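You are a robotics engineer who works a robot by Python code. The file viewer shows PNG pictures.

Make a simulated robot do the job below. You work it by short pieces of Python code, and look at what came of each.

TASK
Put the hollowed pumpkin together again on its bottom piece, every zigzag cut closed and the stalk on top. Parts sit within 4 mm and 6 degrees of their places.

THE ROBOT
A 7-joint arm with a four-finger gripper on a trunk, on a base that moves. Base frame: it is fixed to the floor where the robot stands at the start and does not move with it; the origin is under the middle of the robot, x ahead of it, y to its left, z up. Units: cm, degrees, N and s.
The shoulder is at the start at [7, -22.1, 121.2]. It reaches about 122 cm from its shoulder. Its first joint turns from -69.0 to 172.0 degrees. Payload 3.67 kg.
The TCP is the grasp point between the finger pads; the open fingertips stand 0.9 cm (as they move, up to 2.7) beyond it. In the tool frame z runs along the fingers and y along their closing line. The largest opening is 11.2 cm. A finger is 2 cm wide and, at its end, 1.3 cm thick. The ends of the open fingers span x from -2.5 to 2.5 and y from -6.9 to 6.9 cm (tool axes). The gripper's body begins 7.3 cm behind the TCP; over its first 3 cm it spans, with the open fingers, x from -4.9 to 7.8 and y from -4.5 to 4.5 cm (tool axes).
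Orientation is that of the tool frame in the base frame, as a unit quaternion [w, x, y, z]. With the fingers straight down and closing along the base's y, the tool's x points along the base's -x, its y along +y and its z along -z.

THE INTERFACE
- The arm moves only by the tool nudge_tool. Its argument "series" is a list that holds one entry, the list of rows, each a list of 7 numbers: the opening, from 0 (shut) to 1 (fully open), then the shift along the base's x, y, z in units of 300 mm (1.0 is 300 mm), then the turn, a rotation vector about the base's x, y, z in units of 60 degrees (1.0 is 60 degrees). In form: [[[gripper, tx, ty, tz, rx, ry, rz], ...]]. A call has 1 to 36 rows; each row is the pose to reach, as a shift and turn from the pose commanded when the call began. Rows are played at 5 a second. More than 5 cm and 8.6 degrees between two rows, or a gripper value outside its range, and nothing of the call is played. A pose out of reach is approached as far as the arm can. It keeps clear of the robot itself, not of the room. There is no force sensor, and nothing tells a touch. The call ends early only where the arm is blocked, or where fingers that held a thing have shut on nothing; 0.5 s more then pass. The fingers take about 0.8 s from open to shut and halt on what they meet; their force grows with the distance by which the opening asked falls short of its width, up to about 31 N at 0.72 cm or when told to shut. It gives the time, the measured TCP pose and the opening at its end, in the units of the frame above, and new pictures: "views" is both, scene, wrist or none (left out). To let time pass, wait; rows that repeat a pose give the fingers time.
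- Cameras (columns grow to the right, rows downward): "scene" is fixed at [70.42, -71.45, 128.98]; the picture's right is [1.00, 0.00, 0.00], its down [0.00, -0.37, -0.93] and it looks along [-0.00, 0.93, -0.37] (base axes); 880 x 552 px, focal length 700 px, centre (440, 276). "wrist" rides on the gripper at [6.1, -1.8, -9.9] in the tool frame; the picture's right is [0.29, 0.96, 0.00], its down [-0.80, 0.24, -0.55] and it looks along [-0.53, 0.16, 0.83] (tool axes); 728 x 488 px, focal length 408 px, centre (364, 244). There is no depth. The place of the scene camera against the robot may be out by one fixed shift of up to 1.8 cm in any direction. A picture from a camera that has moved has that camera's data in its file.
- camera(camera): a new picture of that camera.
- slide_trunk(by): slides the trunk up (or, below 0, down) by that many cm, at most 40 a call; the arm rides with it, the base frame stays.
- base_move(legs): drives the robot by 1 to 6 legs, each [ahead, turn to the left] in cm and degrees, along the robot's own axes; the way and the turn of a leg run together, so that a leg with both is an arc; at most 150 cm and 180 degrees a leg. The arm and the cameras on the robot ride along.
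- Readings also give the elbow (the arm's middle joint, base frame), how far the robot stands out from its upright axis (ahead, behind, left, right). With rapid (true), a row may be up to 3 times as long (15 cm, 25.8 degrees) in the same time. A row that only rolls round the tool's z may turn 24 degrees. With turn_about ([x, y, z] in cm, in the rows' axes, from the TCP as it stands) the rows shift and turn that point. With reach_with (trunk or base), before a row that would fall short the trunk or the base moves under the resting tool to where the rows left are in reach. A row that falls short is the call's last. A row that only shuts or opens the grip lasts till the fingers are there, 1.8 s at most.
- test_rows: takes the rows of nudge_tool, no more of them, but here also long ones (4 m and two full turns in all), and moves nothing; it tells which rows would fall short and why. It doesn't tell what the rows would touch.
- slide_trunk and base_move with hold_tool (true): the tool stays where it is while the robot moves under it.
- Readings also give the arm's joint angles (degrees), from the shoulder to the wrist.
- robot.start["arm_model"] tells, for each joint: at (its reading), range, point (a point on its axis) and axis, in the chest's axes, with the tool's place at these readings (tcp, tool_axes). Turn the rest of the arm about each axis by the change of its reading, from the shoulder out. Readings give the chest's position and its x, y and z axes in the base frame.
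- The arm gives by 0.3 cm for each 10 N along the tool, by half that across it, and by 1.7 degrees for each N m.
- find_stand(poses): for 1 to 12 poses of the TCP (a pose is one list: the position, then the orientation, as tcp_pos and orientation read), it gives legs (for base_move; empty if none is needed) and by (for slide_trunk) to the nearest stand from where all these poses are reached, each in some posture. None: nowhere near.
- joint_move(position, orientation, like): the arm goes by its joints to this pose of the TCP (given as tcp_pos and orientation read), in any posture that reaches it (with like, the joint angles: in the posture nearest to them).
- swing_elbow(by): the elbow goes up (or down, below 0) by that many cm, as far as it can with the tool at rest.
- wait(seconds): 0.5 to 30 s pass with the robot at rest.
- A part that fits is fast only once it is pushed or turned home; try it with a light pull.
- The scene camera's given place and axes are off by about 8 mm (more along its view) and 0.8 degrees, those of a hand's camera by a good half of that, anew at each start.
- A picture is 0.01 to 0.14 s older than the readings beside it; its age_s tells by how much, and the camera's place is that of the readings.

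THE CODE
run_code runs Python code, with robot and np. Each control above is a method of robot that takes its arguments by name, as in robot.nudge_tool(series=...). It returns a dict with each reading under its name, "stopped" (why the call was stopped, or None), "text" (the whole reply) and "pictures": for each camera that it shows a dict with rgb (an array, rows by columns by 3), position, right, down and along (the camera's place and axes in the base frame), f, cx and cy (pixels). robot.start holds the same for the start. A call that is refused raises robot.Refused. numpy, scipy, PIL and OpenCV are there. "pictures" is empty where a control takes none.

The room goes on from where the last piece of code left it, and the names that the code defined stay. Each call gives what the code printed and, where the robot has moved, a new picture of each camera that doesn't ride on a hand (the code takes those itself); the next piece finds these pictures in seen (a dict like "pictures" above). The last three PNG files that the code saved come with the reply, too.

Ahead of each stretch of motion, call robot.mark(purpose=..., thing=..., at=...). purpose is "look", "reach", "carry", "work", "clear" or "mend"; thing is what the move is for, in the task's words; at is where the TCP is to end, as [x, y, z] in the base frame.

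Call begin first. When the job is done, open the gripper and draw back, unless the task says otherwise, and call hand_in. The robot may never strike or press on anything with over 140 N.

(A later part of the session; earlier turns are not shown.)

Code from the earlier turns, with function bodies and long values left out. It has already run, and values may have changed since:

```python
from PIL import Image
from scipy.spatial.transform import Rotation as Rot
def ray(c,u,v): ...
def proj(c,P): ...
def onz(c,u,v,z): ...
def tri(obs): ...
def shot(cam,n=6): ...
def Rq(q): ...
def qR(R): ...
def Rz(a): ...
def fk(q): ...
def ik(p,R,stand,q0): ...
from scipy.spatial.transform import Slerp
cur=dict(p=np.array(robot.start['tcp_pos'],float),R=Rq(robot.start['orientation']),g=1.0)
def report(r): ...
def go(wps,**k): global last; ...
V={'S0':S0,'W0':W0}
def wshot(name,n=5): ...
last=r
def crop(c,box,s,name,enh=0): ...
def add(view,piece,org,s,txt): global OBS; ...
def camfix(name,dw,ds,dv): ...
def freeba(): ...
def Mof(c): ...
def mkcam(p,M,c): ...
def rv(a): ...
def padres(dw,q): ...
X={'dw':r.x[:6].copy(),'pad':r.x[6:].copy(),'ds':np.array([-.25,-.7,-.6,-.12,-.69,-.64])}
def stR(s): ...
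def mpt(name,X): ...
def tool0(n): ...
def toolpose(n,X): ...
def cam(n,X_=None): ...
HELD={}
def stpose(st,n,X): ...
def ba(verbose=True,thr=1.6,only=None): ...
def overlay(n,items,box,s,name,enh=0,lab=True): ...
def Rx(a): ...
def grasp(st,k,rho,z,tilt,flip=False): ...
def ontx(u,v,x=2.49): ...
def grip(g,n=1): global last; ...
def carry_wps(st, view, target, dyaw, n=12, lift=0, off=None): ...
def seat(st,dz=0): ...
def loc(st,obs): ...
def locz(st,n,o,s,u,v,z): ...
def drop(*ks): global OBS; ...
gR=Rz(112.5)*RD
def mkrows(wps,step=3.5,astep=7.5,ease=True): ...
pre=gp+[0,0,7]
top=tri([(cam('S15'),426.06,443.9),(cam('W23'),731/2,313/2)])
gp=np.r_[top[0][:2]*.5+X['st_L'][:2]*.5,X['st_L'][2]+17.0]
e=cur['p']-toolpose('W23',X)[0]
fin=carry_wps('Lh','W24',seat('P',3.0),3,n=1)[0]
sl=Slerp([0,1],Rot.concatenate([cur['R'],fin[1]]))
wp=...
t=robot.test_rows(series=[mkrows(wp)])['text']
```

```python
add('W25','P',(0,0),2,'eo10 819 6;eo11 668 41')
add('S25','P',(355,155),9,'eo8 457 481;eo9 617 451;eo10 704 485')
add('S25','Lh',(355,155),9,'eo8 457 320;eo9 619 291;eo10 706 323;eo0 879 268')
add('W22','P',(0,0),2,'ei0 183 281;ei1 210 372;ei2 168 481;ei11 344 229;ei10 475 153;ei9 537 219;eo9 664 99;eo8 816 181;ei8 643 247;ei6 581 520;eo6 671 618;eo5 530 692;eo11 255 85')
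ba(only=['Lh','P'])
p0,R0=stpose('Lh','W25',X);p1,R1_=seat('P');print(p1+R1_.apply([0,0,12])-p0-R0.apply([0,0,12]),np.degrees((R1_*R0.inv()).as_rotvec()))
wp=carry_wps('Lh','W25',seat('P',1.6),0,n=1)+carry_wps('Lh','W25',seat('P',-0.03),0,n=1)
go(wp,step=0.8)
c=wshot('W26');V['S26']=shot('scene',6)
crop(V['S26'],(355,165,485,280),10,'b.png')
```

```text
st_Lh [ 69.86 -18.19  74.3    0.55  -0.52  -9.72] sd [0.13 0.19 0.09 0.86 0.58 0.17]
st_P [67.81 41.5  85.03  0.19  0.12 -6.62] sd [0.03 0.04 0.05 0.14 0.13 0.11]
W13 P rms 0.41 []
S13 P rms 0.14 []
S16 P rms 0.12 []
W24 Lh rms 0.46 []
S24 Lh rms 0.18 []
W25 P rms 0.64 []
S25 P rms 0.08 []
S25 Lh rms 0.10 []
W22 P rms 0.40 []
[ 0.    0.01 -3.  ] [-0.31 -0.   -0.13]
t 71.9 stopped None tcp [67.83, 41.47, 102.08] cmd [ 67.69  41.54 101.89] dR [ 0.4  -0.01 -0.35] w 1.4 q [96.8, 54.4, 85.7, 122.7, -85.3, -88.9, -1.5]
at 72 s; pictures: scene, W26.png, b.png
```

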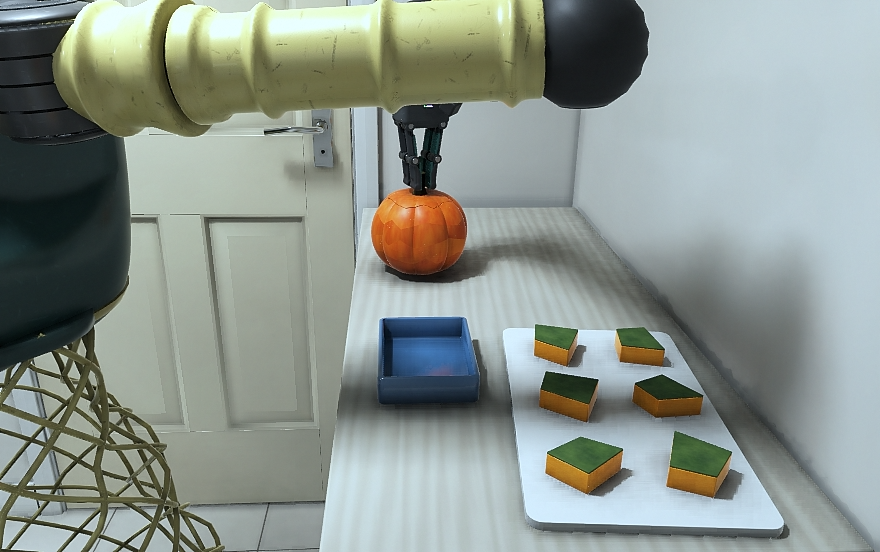

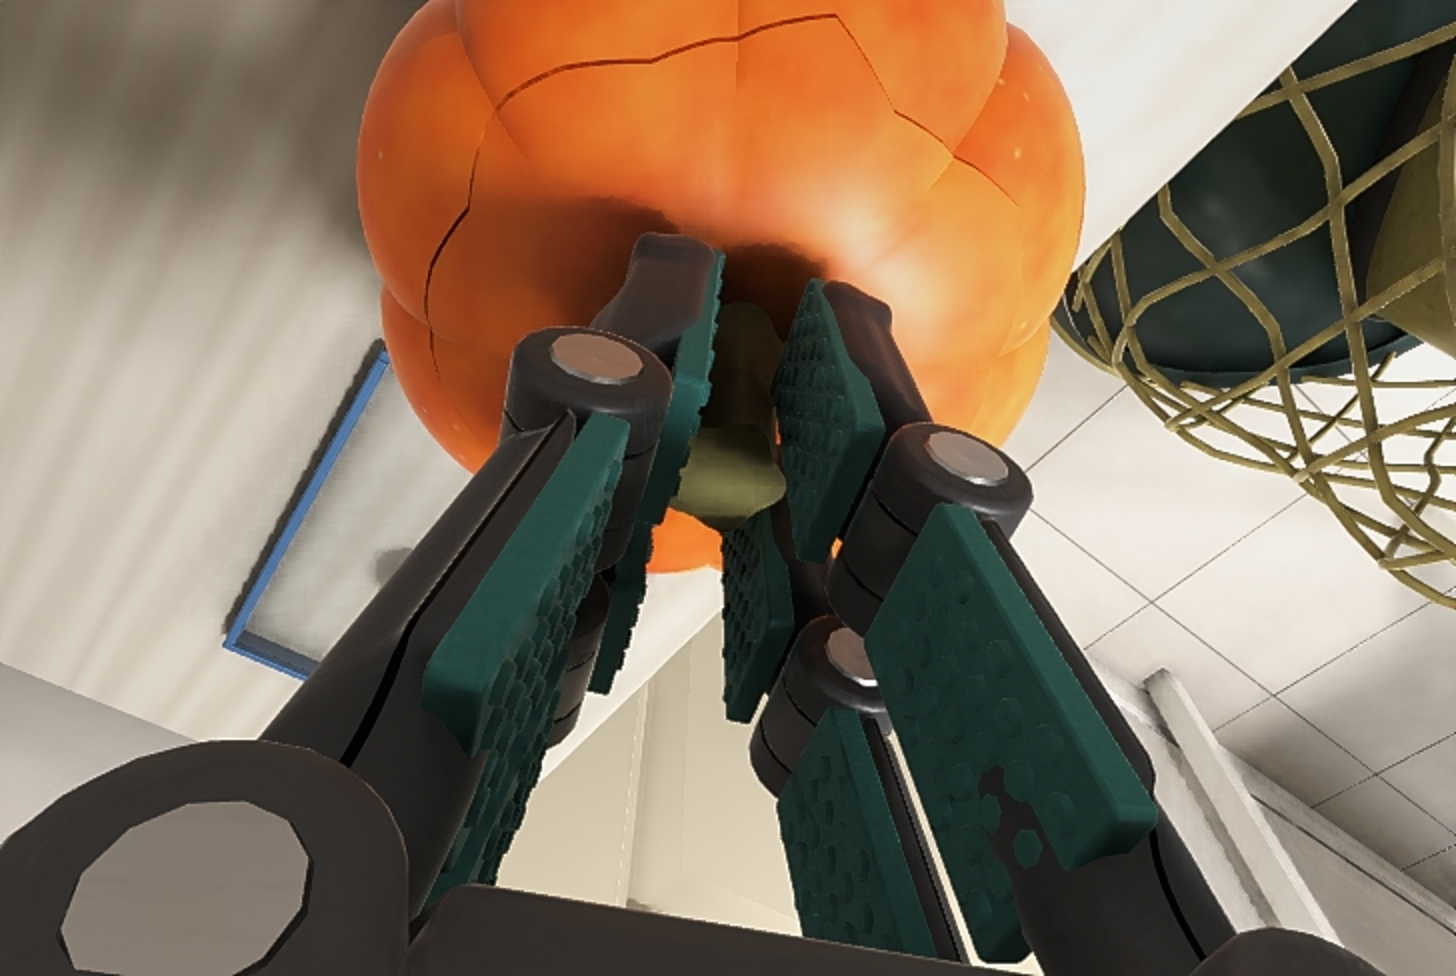

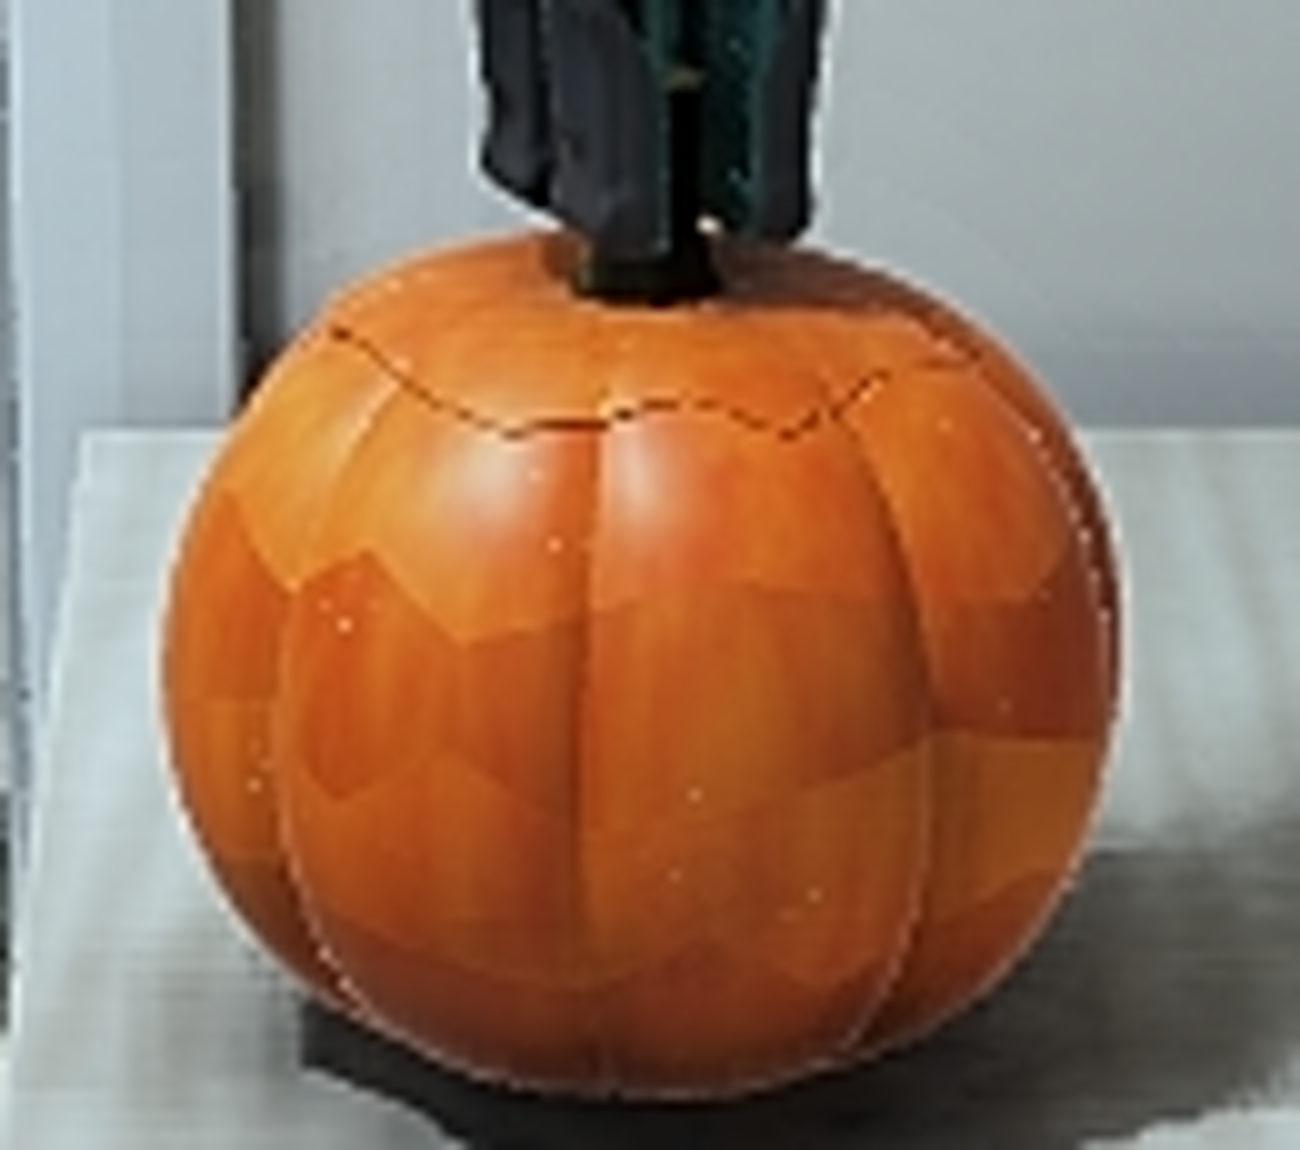

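```python
end=cur['p']+[0,0,13]
robot.mark(purpose='clear',thing='pumpkin lid with the stalk',at=[float(x) for x in end])
grip(0.36,3)
go([(cur['p']+[0,0,4],cur['R'],0.6,2.0),(end,cur['R'],1.0,3.0)])
c=wshot('W27');V['S27']=shot('scene',8)
crop(V['W27'],(220,0,520,260),4,'a.png',1)
crop(V['S27'],(355,160,485,285),9,'b.png')
print('stalk top expected',(proj(cam('S27'),seat('P')[0]+[0,0,16.76])-[355,160])*9)
d=np.abs(V['S27']['f32']-V['S0']['f32']).max(2);Image.fromarray(np.clip(d*3,0,255).astype(np.uint8)).save('c.png')
```

```text
t 72.9 stopped None tcp [67.64, 41.64, 101.95] cmd [ 67.69  41.54 101.89] dR [-0.01 -0.02  0.22] w 4.01 q [96.8, 54.1, 85.5, 122.5, -85.2, -89.1, -2.0]
t 74.6 stopped None tcp [67.87, 41.66, 115.02] cmd [ 67.69  41.54 114.89] dR [0.31 0.05 0.31] w 11.2 q [105.0, 53.2, 91.5, 119.5, -74.7, -97.3, -2.7]
stalk top expected [581.47 115.69]
at 75 s; pictures: scene, a.png, b.png, c.png
```

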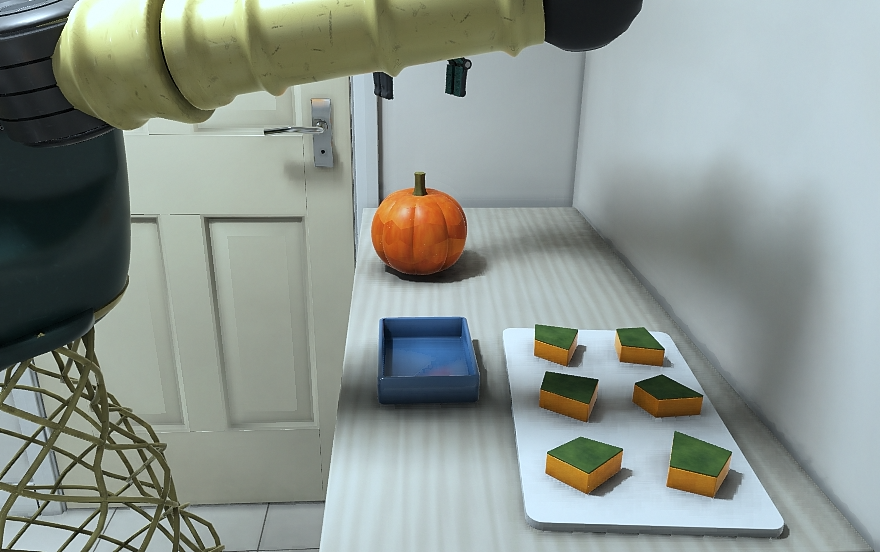

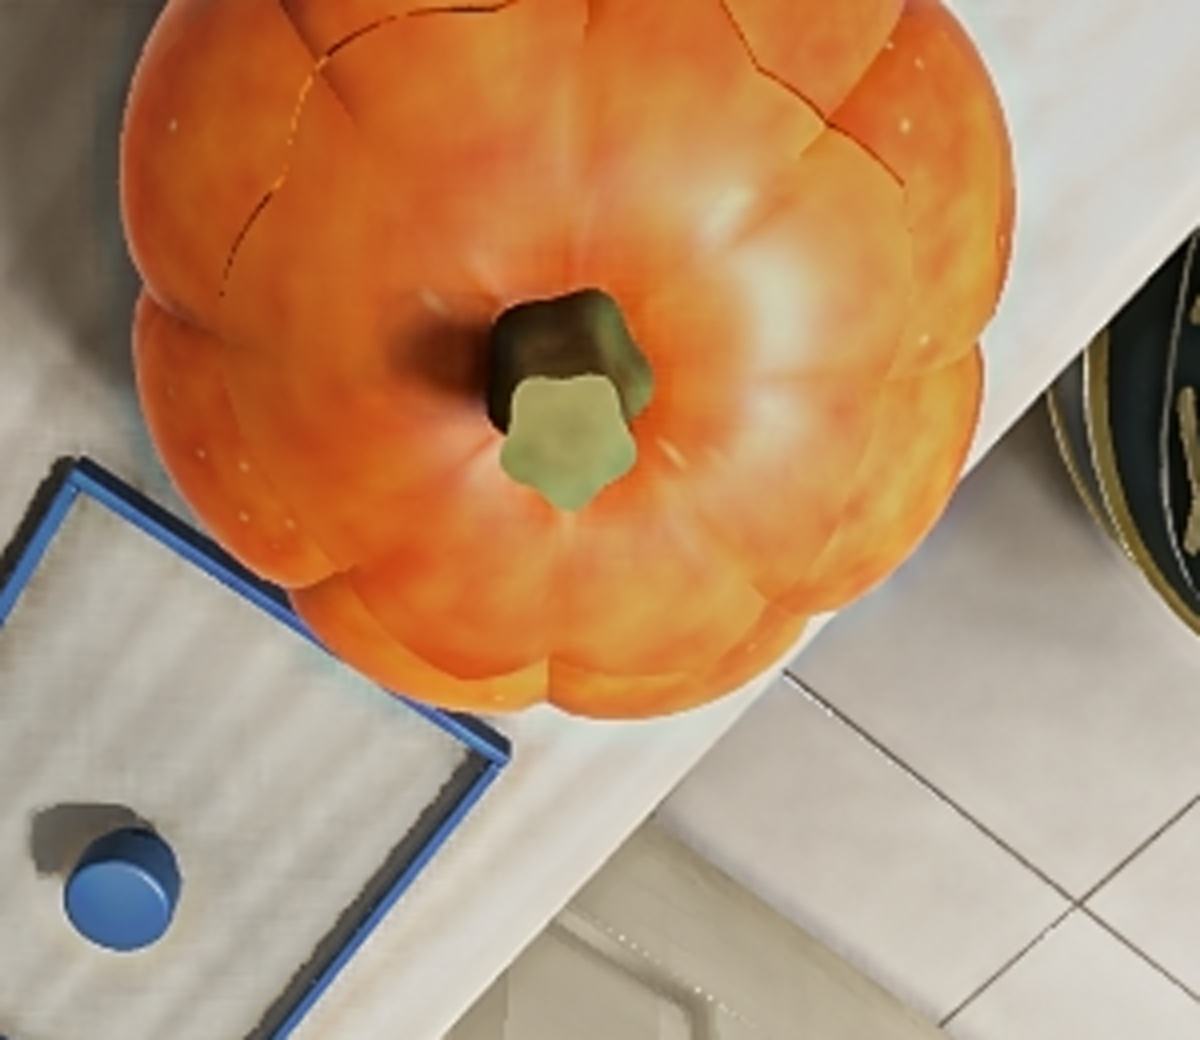

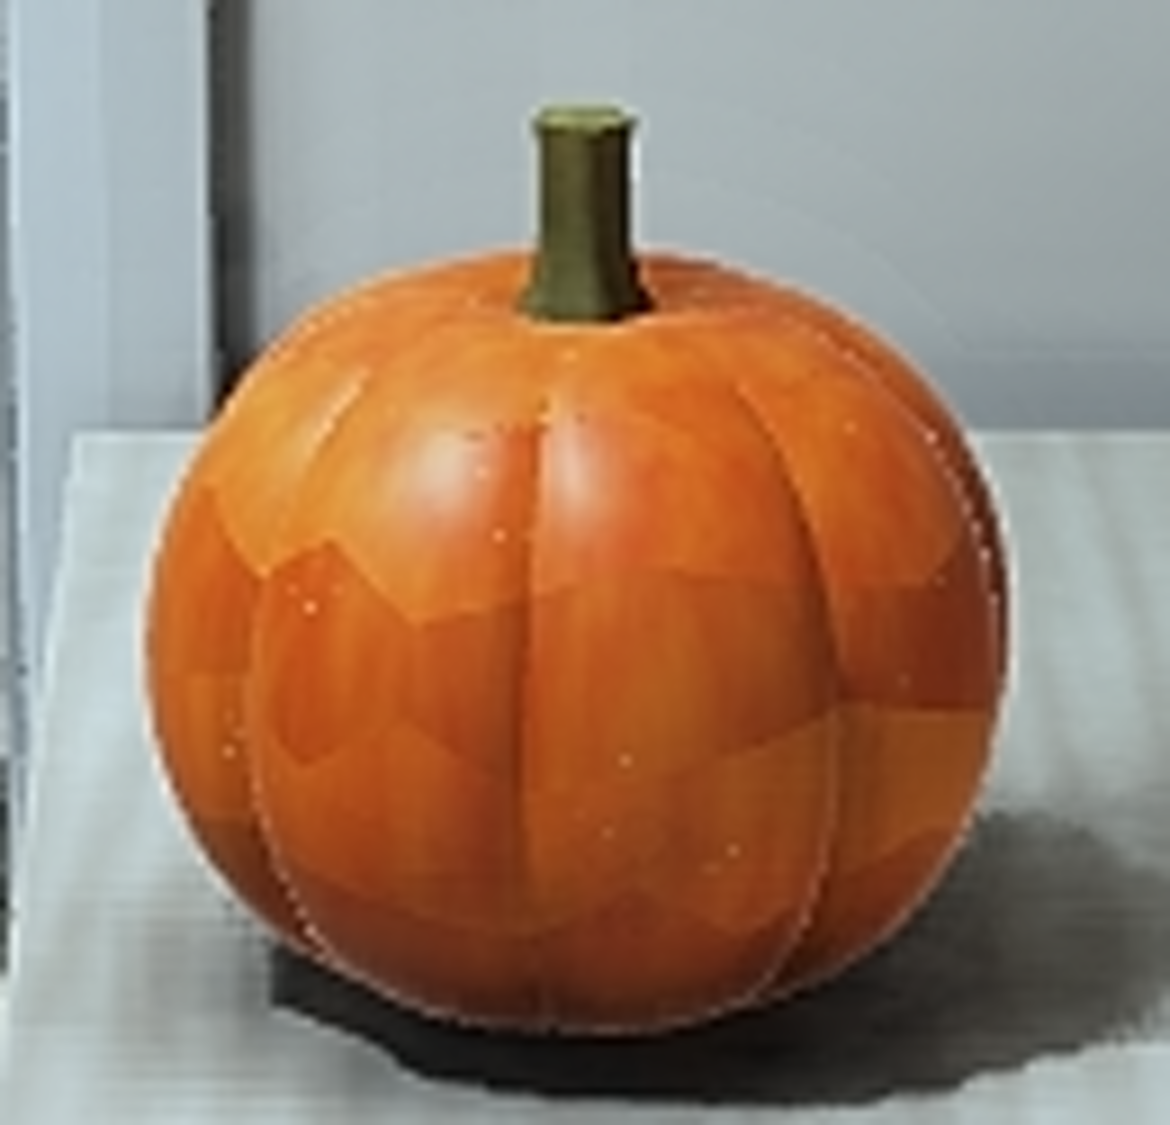

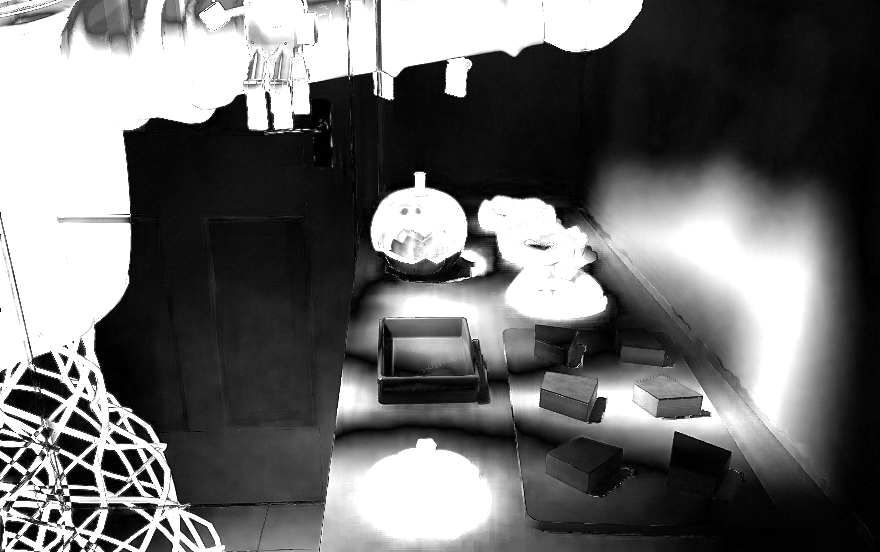

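Request:
hand_in()

```text
Handed in.
```

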